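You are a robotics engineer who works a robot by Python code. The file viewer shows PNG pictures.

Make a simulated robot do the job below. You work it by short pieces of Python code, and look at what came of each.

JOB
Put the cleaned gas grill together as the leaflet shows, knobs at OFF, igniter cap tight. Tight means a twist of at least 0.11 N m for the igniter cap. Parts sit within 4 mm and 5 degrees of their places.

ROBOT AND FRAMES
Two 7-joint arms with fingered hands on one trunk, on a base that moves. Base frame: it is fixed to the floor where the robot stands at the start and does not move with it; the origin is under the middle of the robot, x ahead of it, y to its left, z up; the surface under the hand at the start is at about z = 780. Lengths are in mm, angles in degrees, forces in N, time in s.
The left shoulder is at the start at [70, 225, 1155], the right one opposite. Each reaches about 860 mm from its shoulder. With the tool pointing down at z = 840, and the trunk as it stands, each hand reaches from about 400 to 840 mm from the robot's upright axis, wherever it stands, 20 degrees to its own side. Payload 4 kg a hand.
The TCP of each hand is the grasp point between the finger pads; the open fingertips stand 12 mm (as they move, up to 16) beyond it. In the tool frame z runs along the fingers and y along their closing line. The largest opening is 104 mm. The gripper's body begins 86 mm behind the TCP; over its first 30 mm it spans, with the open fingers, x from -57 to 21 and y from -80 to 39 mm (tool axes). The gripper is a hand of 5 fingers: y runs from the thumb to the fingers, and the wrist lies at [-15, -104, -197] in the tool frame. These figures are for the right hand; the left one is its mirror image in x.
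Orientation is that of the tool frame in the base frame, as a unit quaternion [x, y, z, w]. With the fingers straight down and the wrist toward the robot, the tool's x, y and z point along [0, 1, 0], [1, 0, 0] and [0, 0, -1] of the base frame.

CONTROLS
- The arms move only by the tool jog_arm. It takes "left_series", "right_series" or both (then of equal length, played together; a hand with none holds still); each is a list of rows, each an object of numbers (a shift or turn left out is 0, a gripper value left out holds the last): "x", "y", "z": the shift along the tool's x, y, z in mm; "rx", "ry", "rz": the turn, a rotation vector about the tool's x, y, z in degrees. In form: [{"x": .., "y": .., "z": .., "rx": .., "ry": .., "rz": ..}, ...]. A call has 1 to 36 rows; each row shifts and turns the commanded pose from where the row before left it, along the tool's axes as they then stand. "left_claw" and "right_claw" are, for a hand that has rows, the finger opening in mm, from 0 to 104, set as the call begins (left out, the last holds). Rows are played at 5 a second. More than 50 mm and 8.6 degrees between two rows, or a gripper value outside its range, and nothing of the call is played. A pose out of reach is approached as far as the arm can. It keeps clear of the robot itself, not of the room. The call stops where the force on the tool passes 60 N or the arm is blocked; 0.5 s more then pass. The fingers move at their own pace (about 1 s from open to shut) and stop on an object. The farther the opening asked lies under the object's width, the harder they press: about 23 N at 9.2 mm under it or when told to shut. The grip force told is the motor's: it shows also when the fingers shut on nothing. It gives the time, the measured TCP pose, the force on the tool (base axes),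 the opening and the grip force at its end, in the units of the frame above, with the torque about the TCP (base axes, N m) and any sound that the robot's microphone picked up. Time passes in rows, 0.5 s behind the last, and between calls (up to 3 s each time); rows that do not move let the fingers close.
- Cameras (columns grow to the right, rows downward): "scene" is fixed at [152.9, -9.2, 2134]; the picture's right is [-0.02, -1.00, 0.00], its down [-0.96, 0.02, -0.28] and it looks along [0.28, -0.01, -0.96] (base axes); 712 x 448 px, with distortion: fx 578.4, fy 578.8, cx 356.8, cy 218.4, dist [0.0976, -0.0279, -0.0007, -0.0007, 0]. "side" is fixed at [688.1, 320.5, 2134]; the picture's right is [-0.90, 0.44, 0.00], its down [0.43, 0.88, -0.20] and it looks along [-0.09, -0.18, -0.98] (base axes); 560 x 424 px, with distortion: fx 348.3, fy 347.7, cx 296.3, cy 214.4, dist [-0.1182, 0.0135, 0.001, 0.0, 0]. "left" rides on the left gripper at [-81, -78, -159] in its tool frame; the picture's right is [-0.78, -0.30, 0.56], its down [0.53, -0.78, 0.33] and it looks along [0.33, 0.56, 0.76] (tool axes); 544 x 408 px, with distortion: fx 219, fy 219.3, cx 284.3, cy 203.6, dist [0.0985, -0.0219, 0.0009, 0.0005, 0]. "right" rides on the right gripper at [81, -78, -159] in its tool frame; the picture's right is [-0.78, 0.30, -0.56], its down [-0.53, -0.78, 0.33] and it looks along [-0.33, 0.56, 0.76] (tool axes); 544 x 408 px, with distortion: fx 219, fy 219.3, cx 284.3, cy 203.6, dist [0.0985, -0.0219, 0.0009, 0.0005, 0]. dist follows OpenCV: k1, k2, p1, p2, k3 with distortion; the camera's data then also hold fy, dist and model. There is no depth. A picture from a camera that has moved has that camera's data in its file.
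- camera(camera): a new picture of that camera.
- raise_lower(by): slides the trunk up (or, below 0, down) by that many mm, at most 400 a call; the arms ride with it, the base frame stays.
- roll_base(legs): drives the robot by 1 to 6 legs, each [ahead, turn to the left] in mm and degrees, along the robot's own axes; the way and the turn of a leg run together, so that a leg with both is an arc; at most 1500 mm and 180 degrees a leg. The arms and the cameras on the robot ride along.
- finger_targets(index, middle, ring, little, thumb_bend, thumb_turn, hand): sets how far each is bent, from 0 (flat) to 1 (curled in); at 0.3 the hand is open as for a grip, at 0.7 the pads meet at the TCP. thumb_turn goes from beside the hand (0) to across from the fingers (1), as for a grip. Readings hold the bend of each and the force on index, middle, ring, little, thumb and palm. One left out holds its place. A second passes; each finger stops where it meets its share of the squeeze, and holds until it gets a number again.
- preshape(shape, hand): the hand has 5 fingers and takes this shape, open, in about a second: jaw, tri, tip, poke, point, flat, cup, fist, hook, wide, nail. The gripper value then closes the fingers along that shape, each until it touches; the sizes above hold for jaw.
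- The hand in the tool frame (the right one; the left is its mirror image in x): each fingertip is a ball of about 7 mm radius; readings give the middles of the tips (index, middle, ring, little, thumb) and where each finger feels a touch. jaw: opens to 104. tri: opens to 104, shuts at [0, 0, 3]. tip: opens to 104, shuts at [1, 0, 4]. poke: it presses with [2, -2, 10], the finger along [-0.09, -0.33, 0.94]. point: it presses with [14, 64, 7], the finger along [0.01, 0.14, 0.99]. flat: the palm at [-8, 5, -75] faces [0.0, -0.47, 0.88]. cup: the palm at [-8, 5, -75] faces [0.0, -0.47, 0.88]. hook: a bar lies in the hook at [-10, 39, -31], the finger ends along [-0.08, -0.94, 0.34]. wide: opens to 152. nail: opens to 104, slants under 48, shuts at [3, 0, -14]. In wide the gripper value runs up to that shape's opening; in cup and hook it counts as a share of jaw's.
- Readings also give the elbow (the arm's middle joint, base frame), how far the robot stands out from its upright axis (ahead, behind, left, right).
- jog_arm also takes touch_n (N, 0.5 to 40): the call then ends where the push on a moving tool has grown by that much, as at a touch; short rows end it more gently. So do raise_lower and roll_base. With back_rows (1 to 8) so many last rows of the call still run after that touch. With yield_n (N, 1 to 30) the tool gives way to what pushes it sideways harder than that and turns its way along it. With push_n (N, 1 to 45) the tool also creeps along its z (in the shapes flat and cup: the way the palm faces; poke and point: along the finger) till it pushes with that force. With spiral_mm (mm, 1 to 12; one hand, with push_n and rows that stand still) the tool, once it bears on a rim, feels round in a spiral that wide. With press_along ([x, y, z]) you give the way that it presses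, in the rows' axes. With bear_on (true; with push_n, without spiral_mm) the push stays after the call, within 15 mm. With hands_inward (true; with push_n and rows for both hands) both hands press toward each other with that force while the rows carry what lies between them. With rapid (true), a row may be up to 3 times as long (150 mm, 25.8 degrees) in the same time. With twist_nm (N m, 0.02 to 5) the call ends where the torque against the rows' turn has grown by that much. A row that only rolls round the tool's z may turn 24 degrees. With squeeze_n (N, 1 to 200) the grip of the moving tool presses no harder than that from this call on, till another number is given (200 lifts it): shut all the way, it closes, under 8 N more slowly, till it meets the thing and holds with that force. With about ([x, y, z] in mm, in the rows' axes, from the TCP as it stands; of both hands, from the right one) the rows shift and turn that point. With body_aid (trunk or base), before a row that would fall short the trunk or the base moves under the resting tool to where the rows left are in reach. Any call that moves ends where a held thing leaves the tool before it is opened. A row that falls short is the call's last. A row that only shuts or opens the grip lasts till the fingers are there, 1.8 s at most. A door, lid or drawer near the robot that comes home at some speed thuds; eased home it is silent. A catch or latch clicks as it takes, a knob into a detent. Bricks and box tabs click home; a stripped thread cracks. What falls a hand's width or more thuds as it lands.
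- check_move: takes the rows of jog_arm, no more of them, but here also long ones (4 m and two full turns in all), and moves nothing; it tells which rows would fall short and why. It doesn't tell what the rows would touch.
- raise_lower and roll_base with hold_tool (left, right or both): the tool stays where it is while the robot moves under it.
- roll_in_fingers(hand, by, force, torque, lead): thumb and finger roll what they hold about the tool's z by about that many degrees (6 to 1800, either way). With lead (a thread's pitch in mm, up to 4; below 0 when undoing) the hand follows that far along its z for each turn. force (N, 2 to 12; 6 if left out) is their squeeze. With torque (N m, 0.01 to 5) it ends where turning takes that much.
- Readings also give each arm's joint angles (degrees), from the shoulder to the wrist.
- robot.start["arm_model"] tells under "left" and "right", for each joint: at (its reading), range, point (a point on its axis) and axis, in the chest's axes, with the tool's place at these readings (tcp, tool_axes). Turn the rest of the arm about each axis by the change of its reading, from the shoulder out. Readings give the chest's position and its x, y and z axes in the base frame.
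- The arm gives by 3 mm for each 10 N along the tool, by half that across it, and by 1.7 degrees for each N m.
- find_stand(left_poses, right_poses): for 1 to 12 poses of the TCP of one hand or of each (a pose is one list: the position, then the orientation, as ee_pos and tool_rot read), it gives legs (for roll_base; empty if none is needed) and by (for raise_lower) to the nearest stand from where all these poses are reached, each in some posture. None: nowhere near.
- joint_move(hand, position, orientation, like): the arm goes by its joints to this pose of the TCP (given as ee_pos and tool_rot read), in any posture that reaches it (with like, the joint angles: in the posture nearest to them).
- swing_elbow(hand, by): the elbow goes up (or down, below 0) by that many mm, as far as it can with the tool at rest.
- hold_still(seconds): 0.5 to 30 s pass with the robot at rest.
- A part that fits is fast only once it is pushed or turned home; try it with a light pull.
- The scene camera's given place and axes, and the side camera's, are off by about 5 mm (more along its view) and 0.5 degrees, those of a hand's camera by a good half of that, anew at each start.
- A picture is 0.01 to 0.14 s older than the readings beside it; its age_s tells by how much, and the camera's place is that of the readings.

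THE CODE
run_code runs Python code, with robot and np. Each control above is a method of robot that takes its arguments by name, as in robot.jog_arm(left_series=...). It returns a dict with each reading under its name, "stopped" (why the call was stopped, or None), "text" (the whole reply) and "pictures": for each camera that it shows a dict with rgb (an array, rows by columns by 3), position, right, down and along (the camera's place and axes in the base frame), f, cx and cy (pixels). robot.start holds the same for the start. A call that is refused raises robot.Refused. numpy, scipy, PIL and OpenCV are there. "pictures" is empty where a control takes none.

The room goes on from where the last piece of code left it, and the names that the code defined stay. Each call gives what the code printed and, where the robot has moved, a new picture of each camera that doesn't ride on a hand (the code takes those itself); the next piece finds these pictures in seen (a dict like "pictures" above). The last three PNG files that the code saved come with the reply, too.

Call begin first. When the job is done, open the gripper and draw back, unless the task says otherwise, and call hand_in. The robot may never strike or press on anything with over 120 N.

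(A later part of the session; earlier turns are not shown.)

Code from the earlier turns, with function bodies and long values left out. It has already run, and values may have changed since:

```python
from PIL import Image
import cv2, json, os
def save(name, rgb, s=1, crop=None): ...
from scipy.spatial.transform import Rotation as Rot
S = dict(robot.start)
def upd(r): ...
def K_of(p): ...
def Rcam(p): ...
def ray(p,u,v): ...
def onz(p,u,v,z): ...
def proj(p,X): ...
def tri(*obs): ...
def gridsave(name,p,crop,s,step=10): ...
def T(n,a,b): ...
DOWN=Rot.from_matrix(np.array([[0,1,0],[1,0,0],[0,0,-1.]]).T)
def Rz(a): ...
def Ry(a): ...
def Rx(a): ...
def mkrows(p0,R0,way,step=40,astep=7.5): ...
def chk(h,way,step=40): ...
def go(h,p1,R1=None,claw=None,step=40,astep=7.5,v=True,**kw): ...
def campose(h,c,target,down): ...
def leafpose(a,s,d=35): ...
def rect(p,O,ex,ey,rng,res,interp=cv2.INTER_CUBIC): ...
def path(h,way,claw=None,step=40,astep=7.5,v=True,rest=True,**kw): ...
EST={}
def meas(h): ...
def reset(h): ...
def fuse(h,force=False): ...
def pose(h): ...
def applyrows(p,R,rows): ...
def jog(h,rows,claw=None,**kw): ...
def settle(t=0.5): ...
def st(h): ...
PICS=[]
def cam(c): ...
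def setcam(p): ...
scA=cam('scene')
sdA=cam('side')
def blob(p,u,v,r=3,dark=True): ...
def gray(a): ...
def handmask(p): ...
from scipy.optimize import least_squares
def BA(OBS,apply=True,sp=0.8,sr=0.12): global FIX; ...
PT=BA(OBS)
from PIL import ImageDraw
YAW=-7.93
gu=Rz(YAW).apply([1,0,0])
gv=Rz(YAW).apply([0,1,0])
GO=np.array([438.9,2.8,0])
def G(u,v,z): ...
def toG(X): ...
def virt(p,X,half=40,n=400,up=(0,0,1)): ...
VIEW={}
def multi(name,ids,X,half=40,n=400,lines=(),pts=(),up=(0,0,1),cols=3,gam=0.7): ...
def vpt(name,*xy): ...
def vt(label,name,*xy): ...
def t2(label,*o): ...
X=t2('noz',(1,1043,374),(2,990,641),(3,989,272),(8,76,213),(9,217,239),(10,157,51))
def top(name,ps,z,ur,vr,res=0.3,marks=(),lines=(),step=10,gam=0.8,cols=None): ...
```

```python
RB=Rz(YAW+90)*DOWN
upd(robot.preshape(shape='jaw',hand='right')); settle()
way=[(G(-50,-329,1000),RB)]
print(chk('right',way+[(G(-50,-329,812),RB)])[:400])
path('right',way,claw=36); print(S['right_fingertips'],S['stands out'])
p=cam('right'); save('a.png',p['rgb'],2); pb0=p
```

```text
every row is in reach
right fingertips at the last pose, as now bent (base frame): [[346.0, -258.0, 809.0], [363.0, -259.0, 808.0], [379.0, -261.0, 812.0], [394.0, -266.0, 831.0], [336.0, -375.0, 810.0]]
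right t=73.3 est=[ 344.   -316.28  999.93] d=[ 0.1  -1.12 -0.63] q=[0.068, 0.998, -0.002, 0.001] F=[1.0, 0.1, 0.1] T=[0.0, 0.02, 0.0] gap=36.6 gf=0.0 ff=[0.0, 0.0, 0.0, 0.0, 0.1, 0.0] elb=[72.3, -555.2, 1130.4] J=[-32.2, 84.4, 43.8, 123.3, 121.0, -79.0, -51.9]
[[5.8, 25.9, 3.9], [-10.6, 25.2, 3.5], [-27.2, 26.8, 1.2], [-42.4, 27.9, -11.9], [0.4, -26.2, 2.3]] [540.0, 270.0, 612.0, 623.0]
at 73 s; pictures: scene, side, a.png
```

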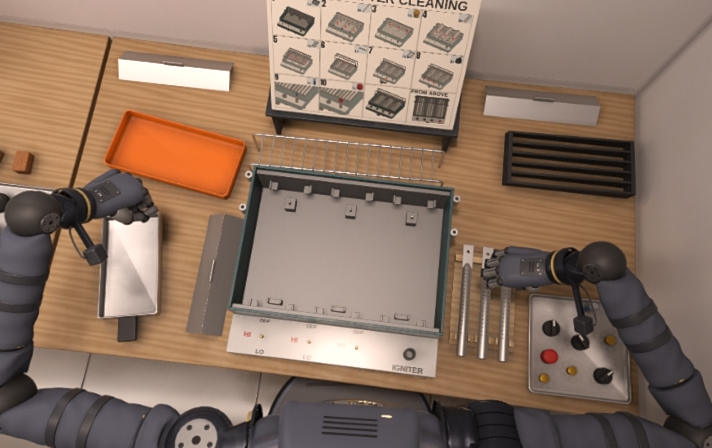

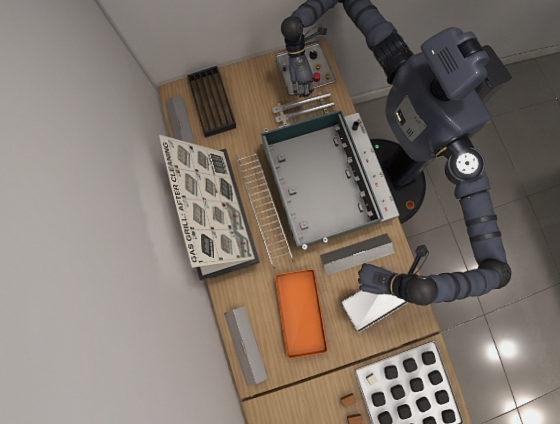

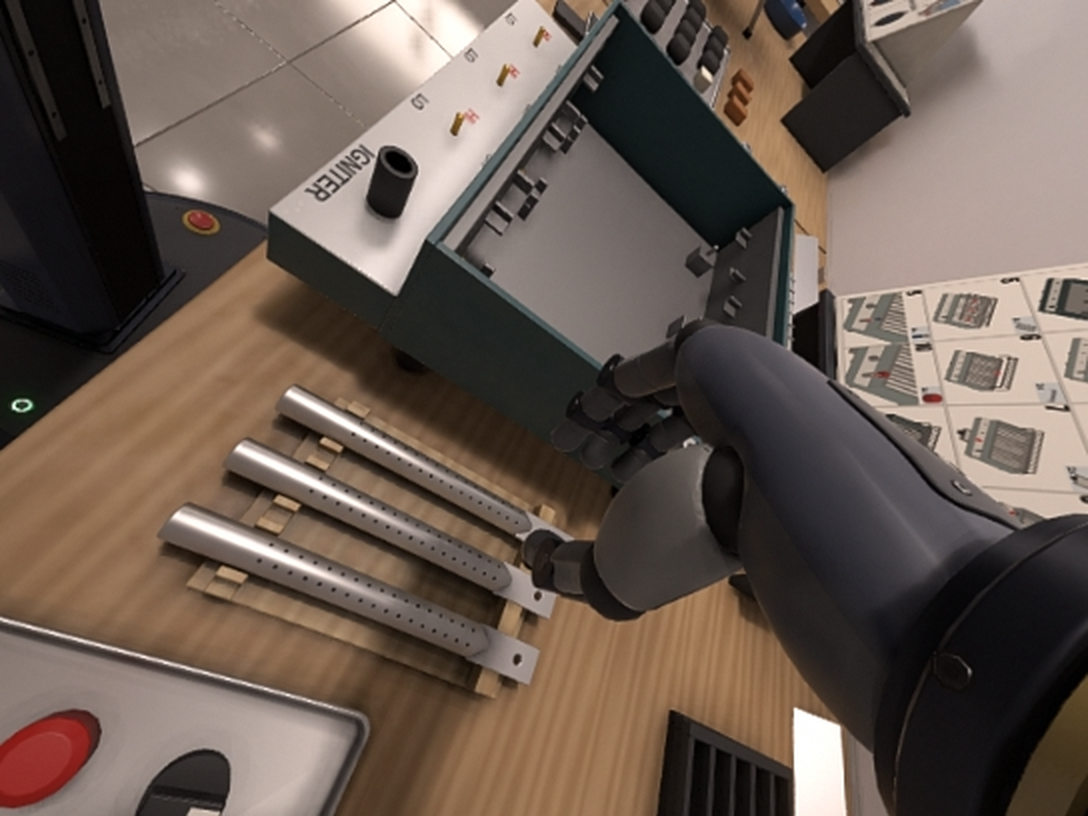

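```python
for uv in [(636,93),(638,250),(640,415)]: print('table edge',onz(scA,*uv,780))
for uv in [(356,101),(372,96)]: print('skirting',onz(sdA,*uv,0),onz(sdA,*uv,80))
print(pb0['id'])
multi('a.png',[11,pb0['id'],10],G(-110,-375,818),45,up=gu)
top('b.png',[pb0],812,(-200,90),(-400,-255),0.27)
```

```text
table edge [ 872.17 -747.24  780.  ]
table edge [ 461.35 -691.99  780.  ]
table edge [  94.72 -635.39  780.  ]
skirting [-222.87 -620.54    0.  ] [-188.81 -585.29   80.  ]
skirting [-342.63 -607.96    0.  ] [-304.09 -573.18   80.  ]
15
at 73 s; pictures: a.png, b.png
```

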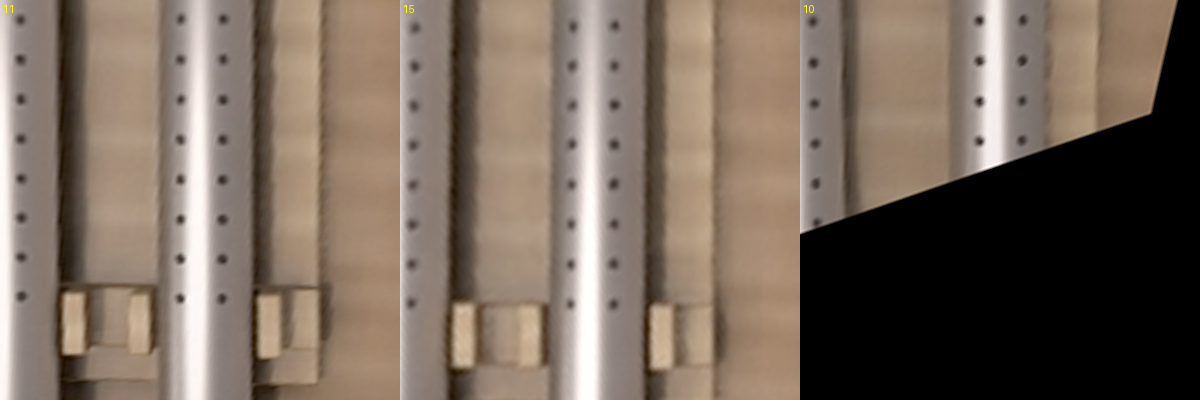

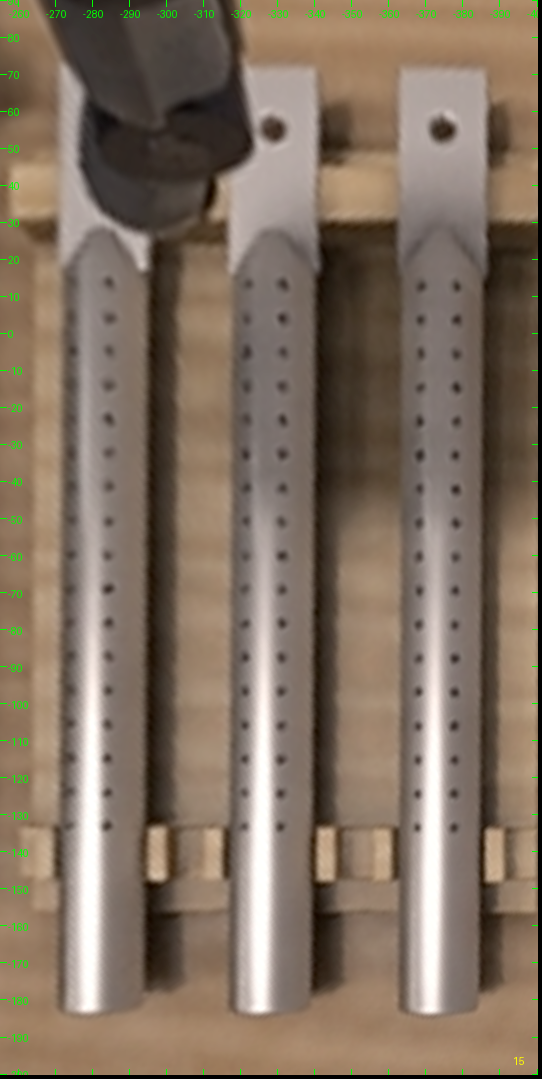

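```python
path('right',[(G(0,-250,1080),Rz(60)*DOWN),(np.array([520,-100,1120.]),Rz(50)*DOWN)])
path('left',[(np.array([500,260,1120.]),Rz(-40)*DOWN)])
print(S['stands out'])
def base():
    x,y,h=S['robot x, y, heading']; g=toG([x,y,0]); print('base G',g[:2],'heading G',h-YAW,'out',S['stands out'],'chest',S['chest position']); return g[:2],h-YAW
def roll(legs,**kw):
    r=upd(robot.roll_base(legs=[[float(a),float(b)] for a,b in legs],**kw))
    if r['stopped']: print('STOPPED',r['stopped'])
    upd(robot.hold_still(seconds=0.5))
    for h in ('left','right'): reset(h)
    base(); return r
def lift(by,**kw):
    r=upd(robot.raise_lower(by=float(by),**kw))
    if r['stopped']: print('STOPPED',r['stopped'])
    upd(robot.hold_still(seconds=0.5))
    for h in ('left','right'): reset(h)
    return r
if S['stands out'][3]<520:
    roll([[-60,0],[0,-35],[-200,0],[0,27]])
```

```text
right t=76.1 est=[ 520.19  -99.74 1120.2 ] d=[1.81 2.54 2.  ] q=[0.341, 0.94, 0.0, -0.001] F=[-0.4, -0.5, 0.7] T=[0.0, 0.03, 0.0] gap=36.5 gf=0.1 ff=[0.0, 0.0, 0.0, 0.1, 0.1, 0.0] elb=[256.9, -413.6, 1352.7] J=[-40.7, 142.6, 53.8, 102.6, 126.5, -44.7, -0.2]
left t=77.9 est=[ 499.77  259.99 1120.13] d=[-2.07 -0.09  1.17] q=[0.906, 0.424, 0.001, -0.001] F=[0.4, -0.2, -0.5] T=[0.0, -0.01, 0.03] gap=0.1 gf=0.1 ff=[0.1, 0.0, 0.0, 0.1, 0.0, 0.1] elb=[239.6, 510.0, 1139.7] J=[80.7, 61.8, -46.9, 107.9, 93.0, -87.9, 5.6]
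[592.0, 270.0, 587.0, 492.0]
base G [-665.62   14.2 ] heading G 0.1299999999999999 out [592.0, 270.0, 588.0, 492.0] chest [-222.6, 112.8, 1154.9]
at 84 s; pictures: scene, side
```

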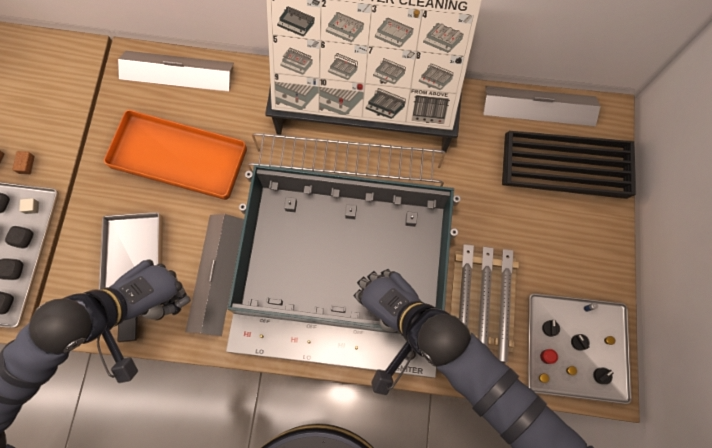

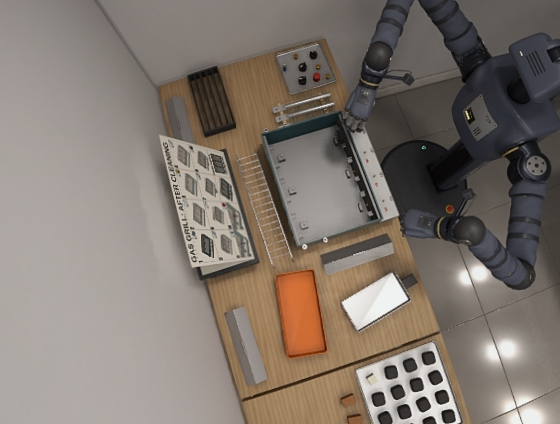

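```python
scB=cam('scene'); sdB=cam('side')
roll([[170,0]])
def stE(h): print('   elbow G',toG(S[h+'_elbow']),'out',S['stands out'])
way=[(G(-50,-283,1030),RB),(G(-50,-283,812),RB),(G(-50,-283,1030),RB),(G(-3,141,1030),RB),(G(-3,141,876),RB)]
print(chk('right',way))
path('right',way[:1]); stE('right')
path('left',[(G(-50,420,1100),Rz(-50)*DOWN)])
```

```text
base G [-495.26   17.54] heading G -0.2699999999999996 out [593.0, 270.0, 588.0, 492.0] chest [-51.5, 87.9, 1152.7]
right hand would fall short: row 26, 27, 28, 29, 30, 31, 32, 33 (row 26: joint 1, 2 at its end (1 is at the shoulder); short by 29.0 mm and 0.0 degrees; another posture of the arm reaches the last pose; with body_aid the robot looks for a place from which the rows are in reach)
right fingertips at the last pose, as now bent (base frame): [[454.0, 168.0, 871.0], [471.0, 166.0, 871.0], [486.0, 164.0, 874.0], [503.0, 164.0, 887.0], [453.0, 116.0, 872.0]]
right t=88.6 est=[ 350.22 -270.65 1029.45] d=[-0.12 -0.05 -0.55] q=[0.071, 0.997, -0.001, 0.001] F=[-0.1, -0.1, -0.5] T=[-0.04, 0.0, 0.0] gap=36.5 gf=0.2 ff=[0.1, 0.0, 0.1, 0.0, 0.0, 0.0] elb=[50.9, -463.7, 1228.6] J=[-51.1, 110.3, 54.4, 101.2, 136.4, -73.1, -68.1]
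   elbow G [-319.93 -515.57 1228.6 ] out [557.0, 270.0, 588.0, 602.0]
left t=90.4 est=[ 448.86  425.29 1101.  ] d=[ 1.54 -0.39  1.  ] q=[0.939, 0.343, -0.003, 0.0] F=[0.7, -0.3, -0.7] T=[-0.03, 0.01, 0.01] gap=0.1 gf=0.0 ff=[0.0, 0.0, 0.0, 0.0, 0.0, 0.1] elb=[142.3, 621.9, 1151.7] J=[68.9, 84.4, -40.8, 102.8, 108.5, -83.5, -20.4]
at 90 s; pictures: scene, side
```

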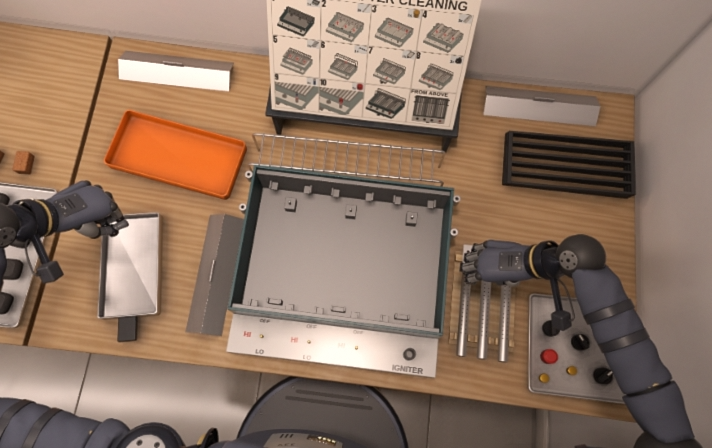

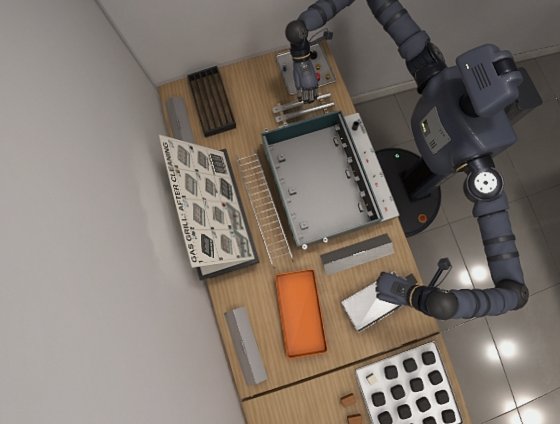

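```python
AM=robot.start['arm_model']
def FK(h,J):
    m=AM[h]; R=np.eye(3); t=np.zeros(3); pts=[]
    for j in range(7):
        a=np.array(m['axis'][j]); a/=np.linalg.norm(a); c=np.array(m['point'][j]); pts.append(R@c+t)
        Rj=cv2.Rodrigues(a*np.radians(J[j]-m['at'][j]))[0]; t=t+R@(c-Rj@c); R=R@Rj
    return R@np.array(m['tcp'])+t,R@np.array(m['tool_axes']).T,pts
def chest(): return np.array(S['chest position']),np.array(S['chest axes']).T
def FKb(h,J,ch=None):
    c,C=ch or chest(); p,R,pts=FK(h,J); return c+C@p,C@R,[c+C@q for q in pts]
print(FKb('right',S['right_joint angles'])[0],S['right_ee_pos'])
def IK(h,p,R,J0,ch=None,w=0.02):
    lo,hi=np.array(AM[h]['range']).T; Rm=R.as_matrix()
    def f(J):
        q,Q,_=FKb(h,J,ch); return np.r_[q-p,np.degrees(cv2.Rodrigues(Q@Rm.T)[0].ravel())*3,(J-J0)*w]
    s=least_squares(f,np.clip(J0,lo+2,hi-2),bounds=(lo+1,hi-1)); return s.x,np.linalg.norm(s.fun[:6])
go('right',G(-50,-283,1110),RB)
J,e=IK('right',G(-50,-283,1110),RB,np.array([85,60,-55,110,110,-85,-40.])); print(J,e)
Jc=np.array(S['right_joint angles'])
for s in np.linspace(0,1,7):
    q,Q,pts=FKb('right',Jc+(J-Jc)*s); print(toG(q),'elb',toG(pts[3]),'wr',toG(pts[5]))
```

```text
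[ 348.56 -271.33 1029.52] [350.2, -270.8, 1028.8]
right t=92.1 est=[ 350.42 -270.33 1110.17] d=[0.18 0.53 0.33] q=[0.071, 0.997, -0.001, 0.001] F=[0.3, 0.0, -0.1] T=[-0.02, -0.02, 0.0] gap=36.5 gf=0.0 ff=[0.0, 0.0, 0.1, 0.0, 0.1, 0.0] elb=[55.5, -449.1, 1252.7] J=[-43.8, 113.9, 57.3, 96.1, 141.2, -81.8, -63.7]
[ 83.59  65.27 -53.74  95.73 122.25 -98.63 -49.27] 0.004490973413938965
[ -51.03 -282.49 1109.92] elb [-319.26 -503.64 1254.96] wr [ -36.44 -386.55 1307.38]
[ -73.31 -355.68 1121.06] elb [-376.76 -522.75 1242.92] wr [ -82.82 -458.23 1319.61]
[ -94.42 -395.69 1111.74] elb [-410.3  -534.65 1205.41] wr [-116.81 -508.59 1303.52]
[ -99.36 -399.1  1092.71] elb [-410.82 -538.54 1159.98] wr [-122.44 -527.14 1274.66]
[ -86.86 -372.04 1080.82] elb [-379.86 -534.12 1126.36] wr [ -98.98 -509.85 1256.59]
[ -66.81 -327.82 1086.53] elb [-329.14 -521.63 1120.45] wr [ -62.32 -459.99 1266.92]
[ -50. -283. 1110.] elb [-277.06 -501.81 1149.66] wr [ -35.05 -387.52 1307.19]
at 92 s; pictures: scene, side
```

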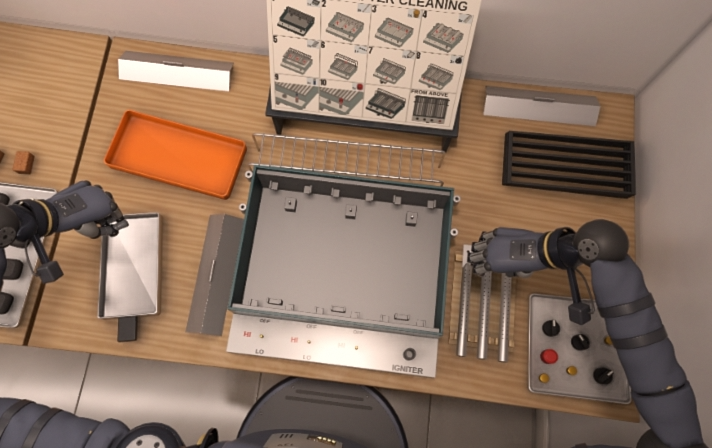

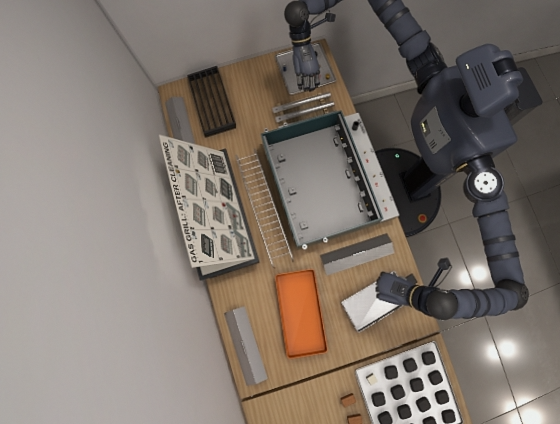

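```python
def jmove(h,p,R,like=None):
    kw={} if like is None else dict(like=[float(a) for a in like])
    r=upd(robot.joint_move(hand=h,position=[float(a) for a in p],orientation=[float(a) for a in R.as_quat()],**kw))
    if r['stopped']: print('STOPPED',r['stopped']); reset(h)
    else: EST[h]=dict(p=np.array(p,float),R=R,P=np.eye(3)*0.5,n=5,last=np.zeros(3))
    settle(); st(h); return r
jmove('right',G(-50,-283,1110),RB,J); stE('right')
way=[(G(-50,-283,1030),RB),(G(-50,-283,812),RB),(G(-50,-283,1030),RB),(G(-3,141,1030),RB),(G(-3,141,876),RB)]
print(chk('right',way)[:300])
go('right',G(-50,-290,975),RB); stE('right')
pb1=cam('right'); save('a.png',pb1['rgb'],2)
top('b.png',[pb1],808,(-200,90),(-400,-255),0.27,marks=[(58,-283.4),(58,-329.4),(58,-375.5)])
```

```text
right t=97.2 est=[ 350.29 -270.54 1110.14] d=[-0.19  0.24  0.66] q=[0.068, 0.998, 0.001, -0.001] F=[0.4, -0.1, -0.8] T=[0.02, 0.02, 0.03] gap=36.5 gf=0.1 ff=[0.0, 0.0, 0.1, 0.0, 0.1, 0.0] elb=[99.1, -453.3, 1140.0] J=[80.1, 64.1, -48.6, 95.7, 120.9, -100.6, -48.1]
   elbow G [-273.63 -498.62 1140.  ] out [517.0, 270.0, 615.0, 590.0]
every row is in reach
right fingertips at the last pose, as now bent (base frame): [[453.0, 168.0, 872.0], [470.0, 166.0, 872.0], [486.0, 164.0, 875.0], [502.0, 164.0, 888.0], [452.0, 116.0, 873.0]]
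right t=99.1 est=[ 349.65 -277.88  974.94] d=[ 1.55 -1.92 -0.34] q=[0.068, 0.998, 0.001, -0.001] F=[-0.5, 0.0, 0.4] T=[0.0, 0.01, 0.0] gap=36.5 gf=0.1 ff=[0.1, 0.0, 0.0, 0.1, 0.0, 0.0] elb=[57.2, -462.4, 1109.3] J=[64.1, 70.8, -54.7, 100.8, 116.6, -84.4, -61.5]
   elbow G [-313.87 -513.41 1109.3 ] out [517.0, 270.0, 615.0, 603.0]
at 99 s; pictures: scene, side, a.png, b.png
```

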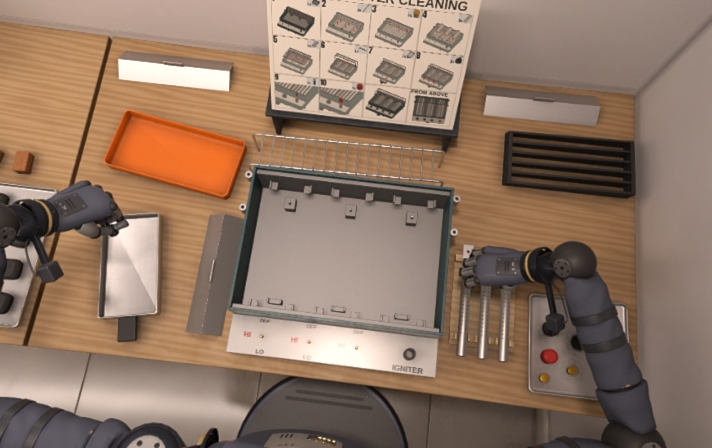

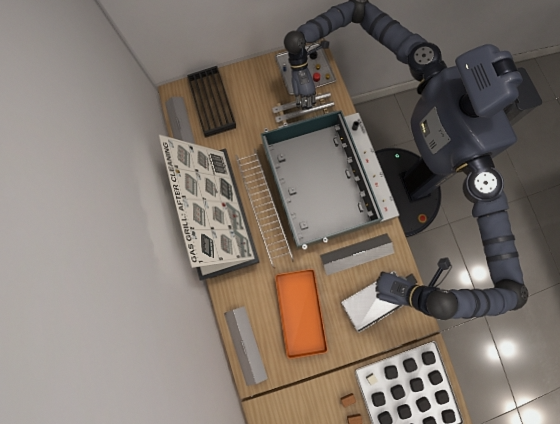

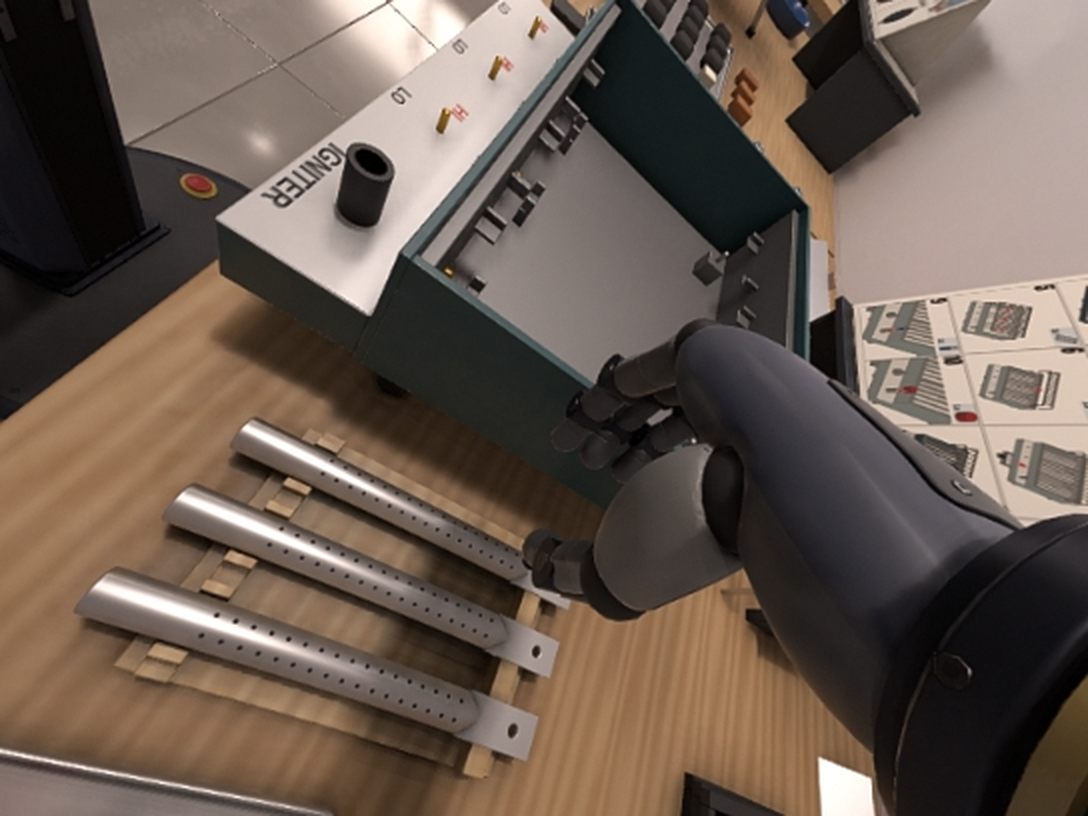

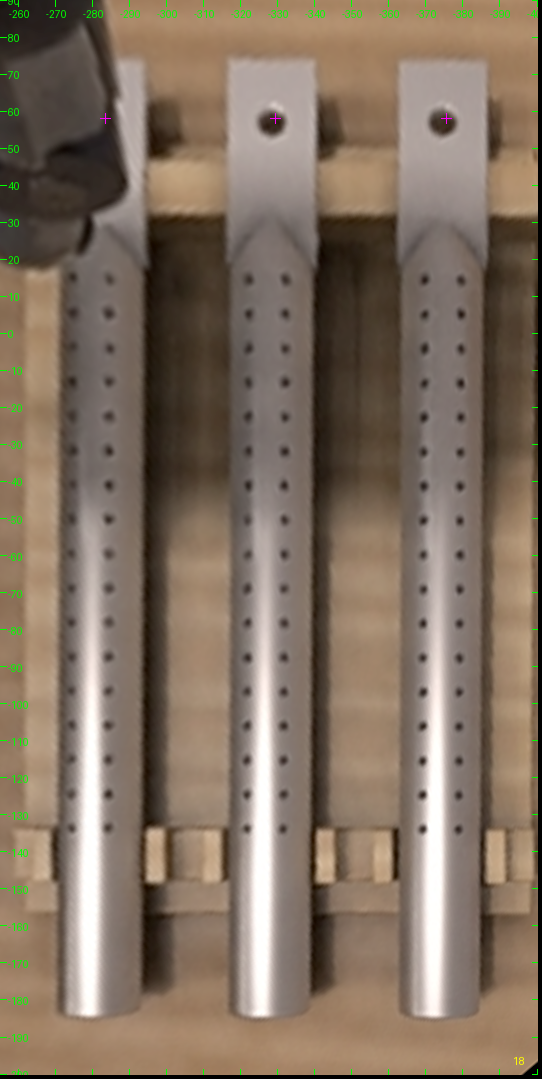

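```python
go('right',G(-50,-282.5,850),RB,claw=31,step=25)
r=go('right',G(-50,-282.5,809),RB,step=8,touch_n=4)
print(S['right_fingertips'])
p=cam('right'); save('a.png',p['rgb'],2)
```

```text
right t=101.3 est=[ 350.61 -269.77  849.77] d=[ 1.29  2.07 -1.47] q=[0.068, 0.998, 0.001, -0.001] F=[0.4, 0.4, 1.0] T=[0.01, 0.0, 0.01] gap=33.4 gf=0.1 ff=[0.0, 0.1, 0.0, 0.0, 0.0, 0.0] elb=[51.4, -458.8, 1078.7] J=[52.7, 69.1, -62.1, 99.2, 111.3, -69.7, -70.6]
right t=103.9 est=[ 350.44 -270.35  809.06] d=[ 0.26 -1.75  0.44] q=[0.068, 0.998, 0.001, -0.001] F=[0.0, 0.4, 1.0] T=[0.01, 0.0, 0.0] gap=33.4 gf=0.1 ff=[0.0, 0.0, 0.0, 0.1, 0.1, 0.0] elb=[56.6, -456.2, 1066.0] J=[48.8, 67.5, -63.0, 96.0, 110.2, -66.6, -74.7]
[[5.8, 22.0, 4.3], [-11.1, 22.4, 3.9], [-27.2, 23.5, 0.9], [-42.3, 25.0, -12.0], [0.1, -24.4, 2.3]]
at 104 s; pictures: scene, side, a.png
```

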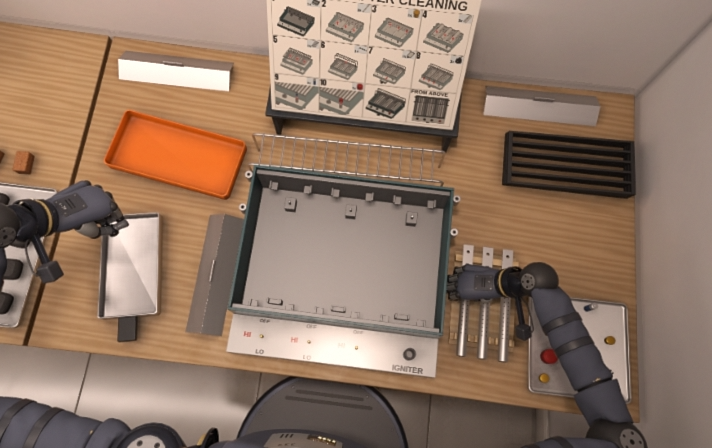

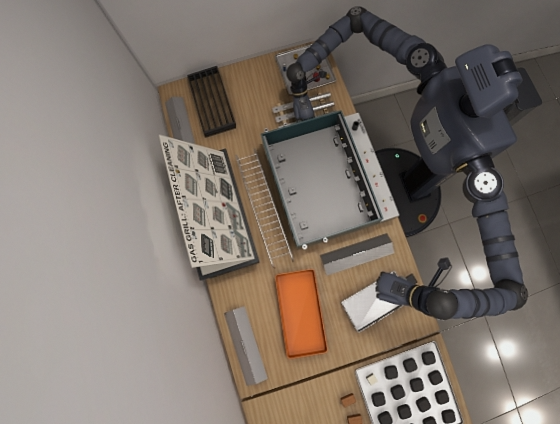

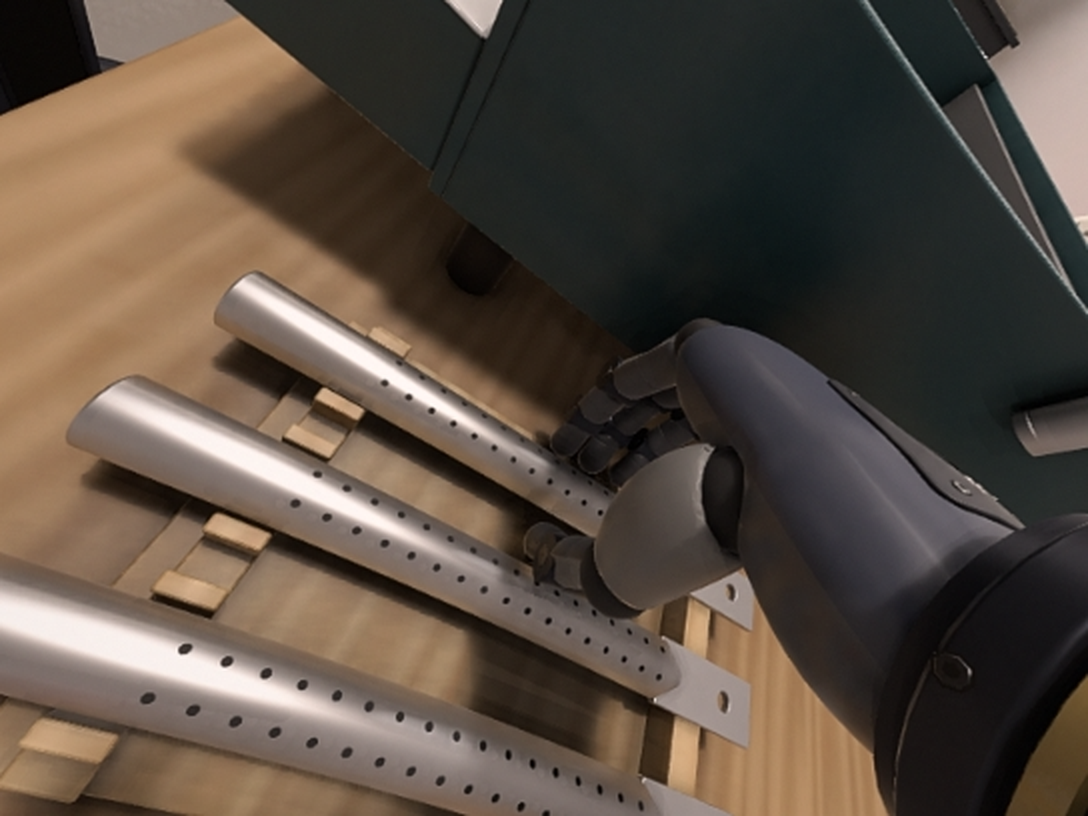

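```python
pre=p
def grip(h,w,sq=None,n=3,**kw):
    if sq is not None: kw['squeeze_n']=sq
    r=jog(h,[{'z':0}]*n,claw=w,**kw); 
    if r['stopped']: print('STOPPED',r['stopped'])
    settle(); st(h); print('   tips',S[h+'_fingertips']); return r
r=grip('right',0,18)
p1=cam('right')
r=go('right',G(-50,-282.5,835),RB,step=8); print(r['text'][-900:])
p2=cam('right'); save('a.png',p1['rgb'],2); save('b.png',p2['rgb'],2)
```

```text
right t=106.2 est=[ 350.44 -270.35  809.06] d=[ 0.16 -1.95  0.24] q=[0.067, 0.998, 0.001, -0.001] F=[-0.8, 0.0, -0.1] T=[0.0, 0.0, 0.08] gap=16.1 gf=17.5 ff=[8.9, 4.0, 3.5, 0.0, 17.2, 0.0] elb=[56.6, -456.2, 1066.0] J=[48.8, 67.5, -63.0, 95.9, 110.2, -66.6, -74.9]
   tips [[5.9, 13.9, 4.2], [-11.0, 14.0, 3.7], [-27.2, 12.0, -0.3], [-42.7, 9.7, -11.8], [0.7, -18.4, 2.5]]
right t=107.8 est=[ 350.26 -270.28  835.01] d=[-1.16 -1.42  0.09] q=[0.069, 0.998, 0.001, 0.0] F=[0.2, -0.7, -0.7] T=[0.01, -0.03, 0.03] gap=15.4 gf=18.0 ff=[9.7, 4.5, 2.0, 0.1, 16.4, 0.1] elb=[55.1, -457.5, 1073.7] J=[50.7, 68.6, -61.6, 98.1, 110.7, -68.8, -72.1]
ot: [0.068, 0.998, 0.001, -0.001]
right_ft_force: [-0.6, 0.1, -1.8]
right_wrist_torque: [-0.03, -0.03, 0.02]
right_finger_gap: 15.4
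right_grip_force: 17.8
right_shape: jaw
right_bend: [0.65, 0.66, 0.67, 0.69, 0.61, 1.0]
right_finger forces: [9.7, 4.5, 2.0, 0.0, 16.4, 0.1]
right_fingertips: [[5.9, 13.9, 4.2], [-11.5, 13.0, 4.0], [-27.2, 12.0, -0.3], [-42.7, 9.7, -11.8], [1.2, -18.3, 3.0]]
right_touch: [[5.6, 9.9, 3.2], [-10.5, 8.0, 4.0], [-26.6, 7.3, 0.2], -, [-0.1, -12.9, 2.1]]
right_joint angles: [50.7, 68.6, -61.6, 98.1, 110.7, -68.8, -72.1]
right_elbow: [55.1, -457.5, 1073.7]
right joints allow a turn about the tool's z of: [200.0, -130.0]
trunk travel left (down, up): [-649.0, 291.0]
robot x, y, heading: [-49.2, 88.5, -8.2]
stands out: [512.0, 270.0, 615.0, 597.0]
chest position: [-51.9, 89.0, 1152.4]
chest axes: [[0.9901, -0.1401, -0.0002], [0.1401, 0.9901, 0.0], [0.0002, 0.0, 1.0]]
at 108 s; pictures: scene, side, a.png, b.png
```

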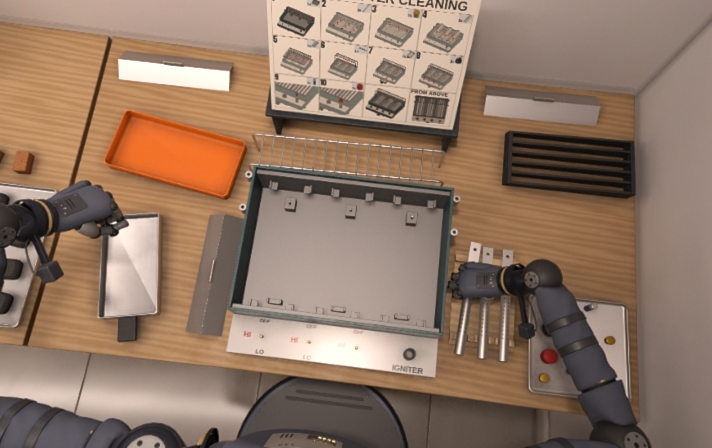

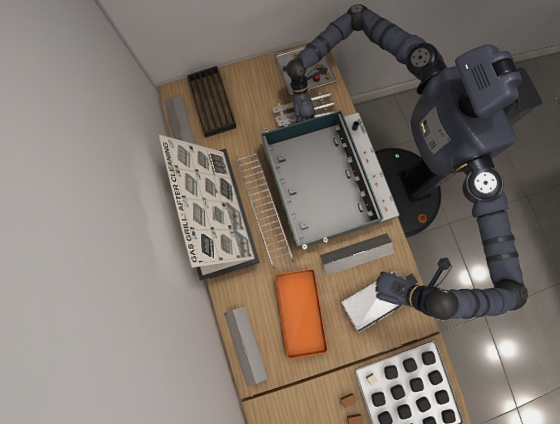

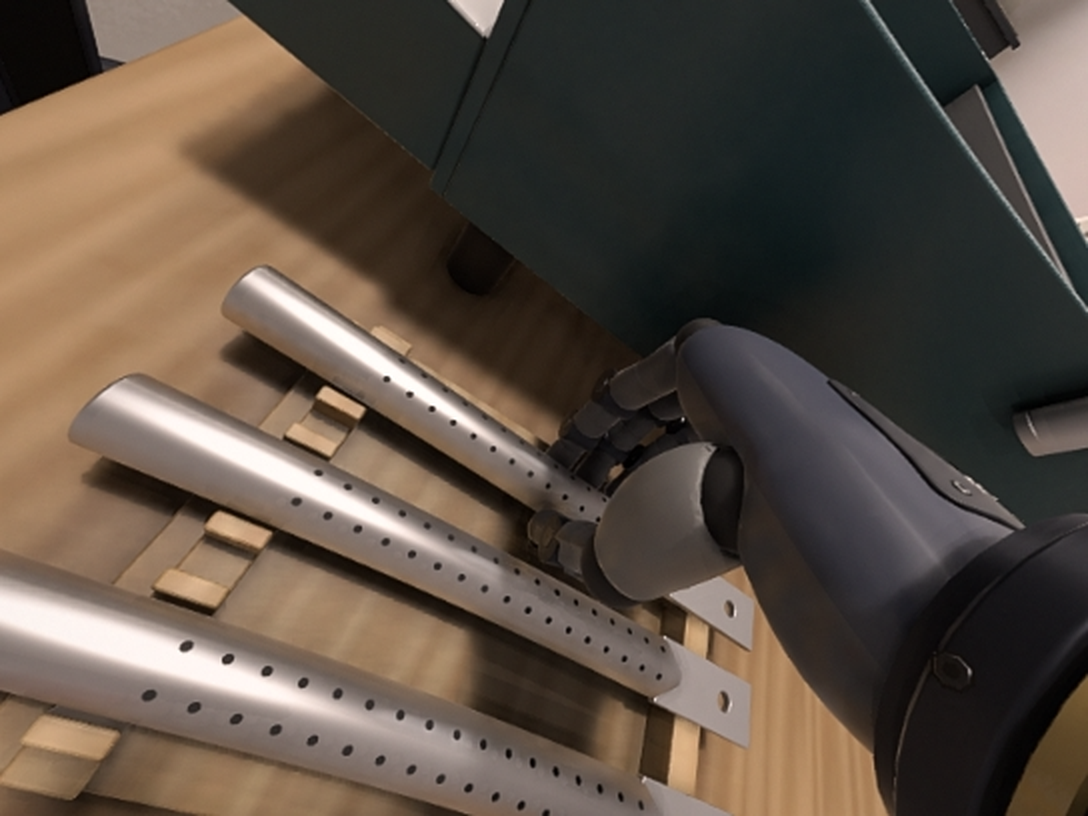

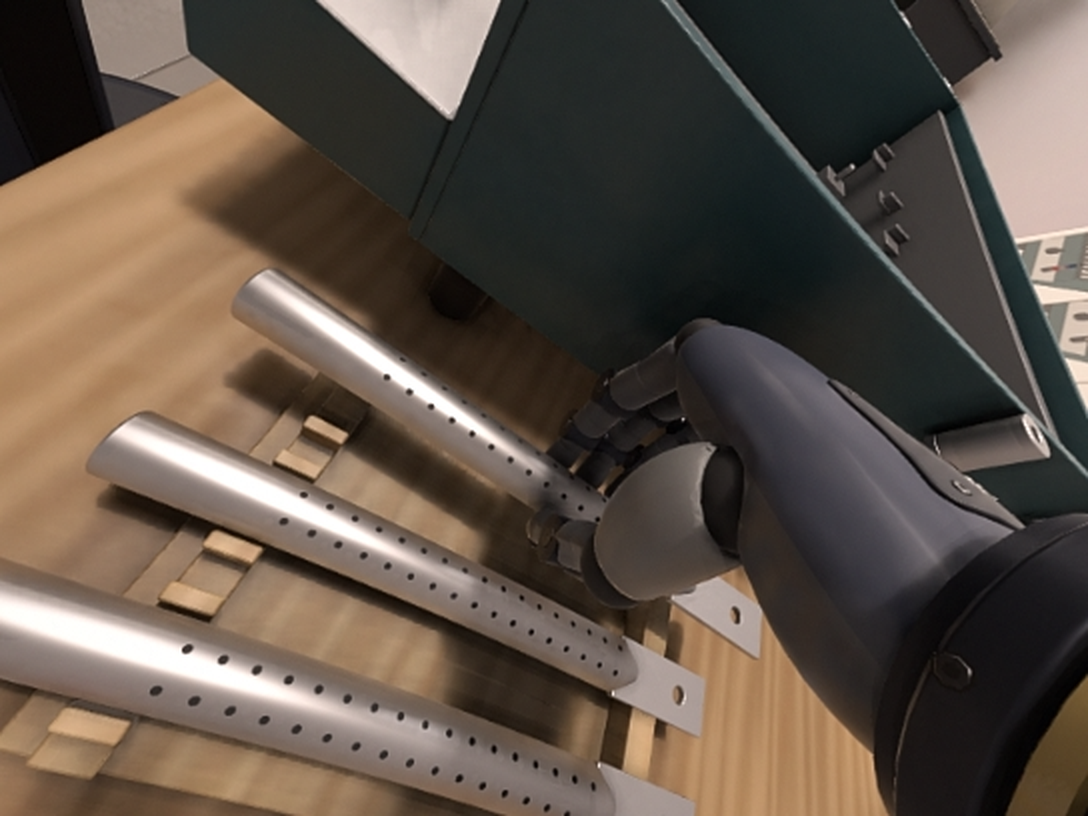

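```python
def dots(p,guess,r=2.5):
    return [blob(p,u,v,int(np.ceil(r))) for u,v in guess]
# ports of burner 3 / burner 2 from several pictures
P_=[]
for k in (0,4,8,12,16):
  for s in (1,-1):
    X=G(14.0-9.2*k,-375.0+0.006*9.2*k+5*s,818); obs=[]
    for i in (10,11,12,15,18,pre['id']):
        u,v=proj(PICS[i],X)[0]
        if 6<u<538 and 6<v<402: obs.append((PICS[i],*blob(PICS[i],u,v,3 if i!=pre['id'] else 5)))
    Y,e=tri(*obs); print(k,s,toG(Y),e)
t2('tab2 corner R',(10,411,615),(11,513,479),(12,319,472),(15,549,617),(18,551,678),(pre['id'],747,747))
t2('tab2 corner L',(10,414,579),(11,509,450),(12,289,445),(18,560,641),(pre['id'],751,684))
t2('hole2',(10,387,597),(11,492,465),(12,276,477),(15,538,595),(18,536,651),(pre['id'],724,701))
gridsave('a.png',p2,(100,120,400,340),4)
```

```text
0 1 [  11.36 -369.88  815.79] [0.2, 0.9, 0.6, 0.9, 0.5]
0 -1 [  11.28 -379.75  816.33] [0.9, 0.7, 0.4, 1.2, 0.9]
4 1 [ -24.67 -369.32  816.92] [1.1, 1.4, 1.0, 0.8, 0.8, 0.6]
4 -1 [ -24.75 -379.62  816.33] [0.6, 0.8, 0.4, 1.1, 0.8]
8 1 [ -60.95 -368.88  817.1 ] [1.3, 0.4, 1.3, 2.2, 0.8, 0.4]
8 -1 [ -60.78 -379.22  816.18] [1.0, 0.9, 0.6, 1.0, 0.7, 1.1]
12 1 [ -97.07 -368.56  818.19] [1.5, 0.9, 1.7, 0.9, 0.3]
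12 -1 [ -96.88 -378.95  815.62] [1.2, 1.1, 1.0, 0.7, 1.0]
16 1 [-133.18 -367.97  819.44] [1.9, 2.3, 0.8, 0.5]
16 -1 [-133.3  -378.52  810.58] [1.0, 1.0, 0.5, 0.5]
tab2 corner R G [  74.88 -340.24  808.23] B [ 466.12 -344.52  808.23] [2.1, 0.9, 1.1, 2.1, 0.9, 1.2]
tab2 corner L G [  73.9  -317.41  809.69] B [ 468.3  -321.77  809.69] [0.8, 0.4, 1.7, 1.5, 1.4]
hole2 G [  57.24 -328.68  809.35] B [ 450.24 -330.63  809.35] [0.9, 0.9, 1.2, 1.2, 0.9, 1.1]
at 108 s; pictures: a.png
```

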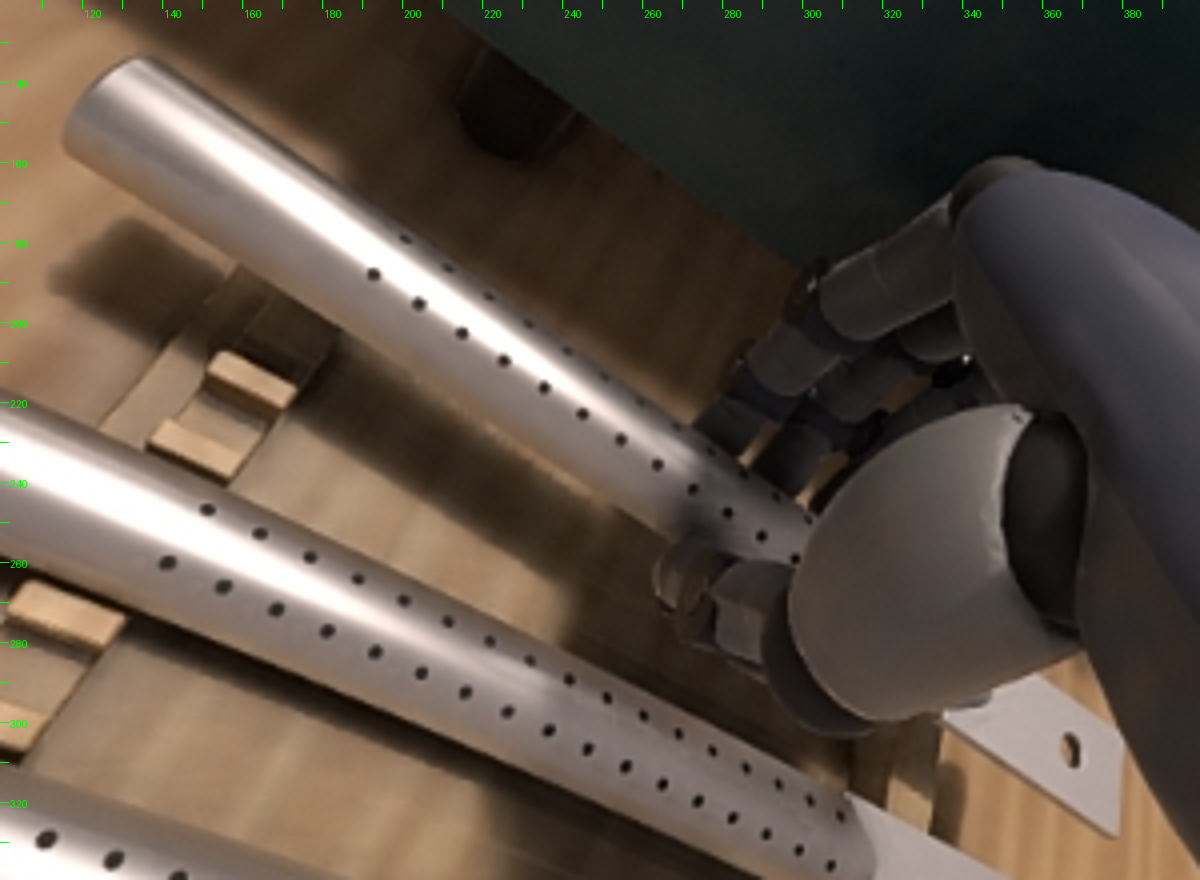

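```python
def fitpose(obs,p0,R0,prior=(10,10)):
    "obs: (pic, model point, u, v, sigma)"
    def f(x):
        R=Rot.from_rotvec(np.radians(x[3:]))*R0; out=[]
        for p,m,u,v,s in obs: out+=list((proj(p,p0+x[:3]+R.apply(m))[0]-[u,v])/s)
        return np.r_[out,x[:3]/prior[0],x[3:]/prior[1]]
    s=least_squares(f,np.zeros(6),loss='soft_l1'); x=s.x; sd=np.sqrt(np.diag(np.linalg.inv(s.jac.T@s.jac)))
    return p0+x[:3],Rot.from_rotvec(np.radians(x[3:]))*R0,np.sqrt((s.fun[:-6]**2).mean()),sd
RG=Rz(YAW)
def eulG(R): return (RG.inv()*R).as_euler('xyz',degrees=True)
def port(k,s): return np.array([-46-9.0*k,5.2*s,9.7])
BH=np.array([0,0,1.2]); BC=np.array([17,-12,1.5])
def burner_obs(p,first,last,hole,corner,klast=5):
    obs=[(p,BH,*blob(p,*hole,5),0.4),(p,BC,*corner,0.6),(p,port(16,-1),*blob(p,*first,3),0.3),(p,port(klast,-1),*blob(p,*last,2),0.3)]
    return obs
def burner_refine(p,obs,p0,R0,ks=range(5,17),sides=(-1,1)):
    a,b,rms,sd=fitpose(obs,p0,R0); o=list(obs[:2])
    for s in sides:
        for k in ks:
            if s==1 and k<12: continue
            u,v=proj(p,a+b.apply(port(k,s)))[0]; o.append((p,port(k,s),*blob(p,u,v,2),0.3 if s==-1 else 0.6))
    a,b,rms,sd=fitpose(o,a,b); print('burner',toG(a),eulG(b),'rms',round(rms,2),sd); return a,b
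a0,b0=burner_refine(pre,burner_obs(pre,(192.3,191.3),(298,254),(365,296),(375.5,314.8)),G(58,-283,807),RG)
a,b=burner_refine(p2,burner_obs(p2,(192.8,187.8),(298,258.6),(367,306.7),(378.5,328.3)),G(58,-283,833),RG)
def inhand(p,a,b): return p['R'].inv().apply(a-p['P']),p['R'].inv()*b
def toolfor(H,a,b): R=b*H[1].inv(); return a-R.apply(H[0]),R
HB=inhand(p2,a,b); print(HB[0])
tp,tR=toolfor(HB,G(105,141,920),RG); print(toG(tp),np.degrees((tR*RB.inv()).as_rotvec()))
way=[(G(-50,-290,1010),RB),(tp+[0,0,90],tR)]
print(chk('right',way+[(tp-[0,0,50],tR)])[:200])
```

```text
burner [  57.77 -281.31  807.61] [-1.96 -0.38 -0.13] rms 0.44 [0.15 0.33 0.63 1.87 0.47 0.16]
burner [  56.87 -292.33  838.21] [-1.71 -2.7  -4.66] rms 0.54 [0.14 0.42 0.66 1.92 0.58 0.18]
[-106.99   -9.64   -3.21]
[ -2.45 141.84 921.89] [2.18 2.35 4.71]
every row is in reach
right fingertips at the last pose, as now bent (base frame): [[451.0, 158.0, 869.0], [468.0, 156.0, 868.0], [484.0, 154.0, 872.0], [501.0, 151.0, 883.0], [454.0, 126.0, 869.0]]
at 108 s; pictures: scene, side
```

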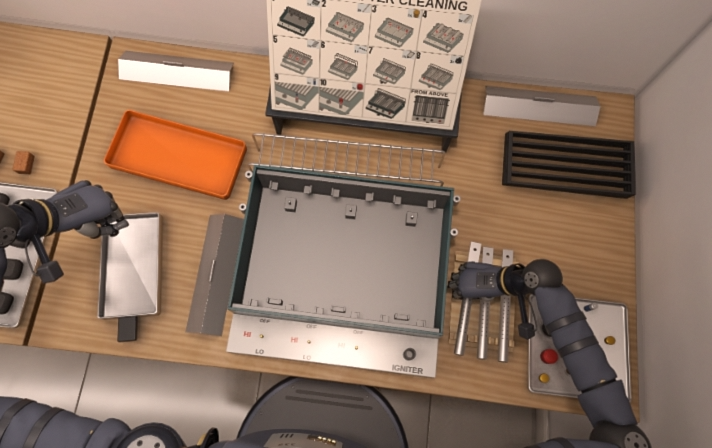

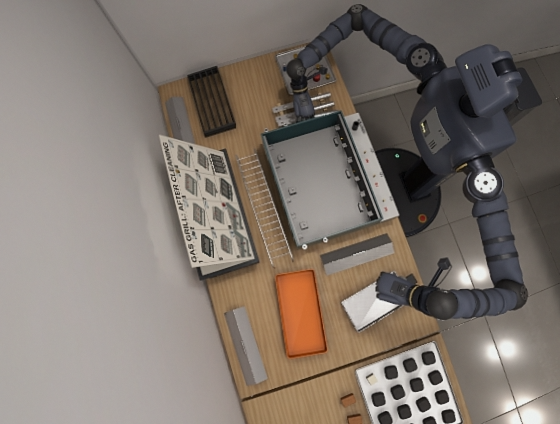

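```python
b=b*Rx(1.96); HB=inhand(p2,a,b)
tp,tR=toolfor(HB,G(108,141,965),RG)
path('right',[(G(-50,-290,1010),RB),(tp+[0,0,45],tR),(tp,tR)],step=30); stE('right')
p3=cam('right'); save('a.png',p3['rgb'],2)
def burner_auto(p,H):
    a=p['P']+p['R'].apply(H[0]); b=p['R']*H[1]*Rx(-1.96)
    uv=proj(p,[a+b.apply(m) for m in (BH,BC,port(16,-1),port(5,-1))])
    o=burner_obs(p,uv[2],uv[3],uv[0],uv[1]); o[1]=o[1][:4]+(3,)
    print('moved px',[np.round(np.array(q[2:4])-w,1).tolist() for q,w in zip(o,uv)])
    a,b=burner_refine(p,o,a,b); return a,b*Rx(1.96)
a,b=burner_auto(p3,HB)
```

```text
right t=113.4 est=[458.91 143.35 966.85] d=[-0.91  0.65 -0.05] q=[0.03, 0.999, 0.0, -0.022] F=[0.6, -0.4, -1.9] T=[0.02, -0.04, -0.01] gap=14.9 gf=17.9 ff=[9.2, 4.5, 2.4, 0.0, 16.2, 0.0] elb=[303.4, -211.6, 1090.4] J=[77.8, 6.8, -70.7, 77.8, 93.0, -72.4, -27.5]
   elbow G [-104.62 -231.04 1090.4 ] out [582.0, 270.0, 615.0, 318.0]
moved px [[1.1, -2.0], [0.0, 0.0], [-1.1, 3.1], [0.8, 0.0]]
burner [108.46 143.06 965.52] [-4.84 -0.53  1.31] rms 0.29 [0.11 0.33 0.42 1.63 0.3  0.13]
at 113 s; pictures: scene, side, a.png
```

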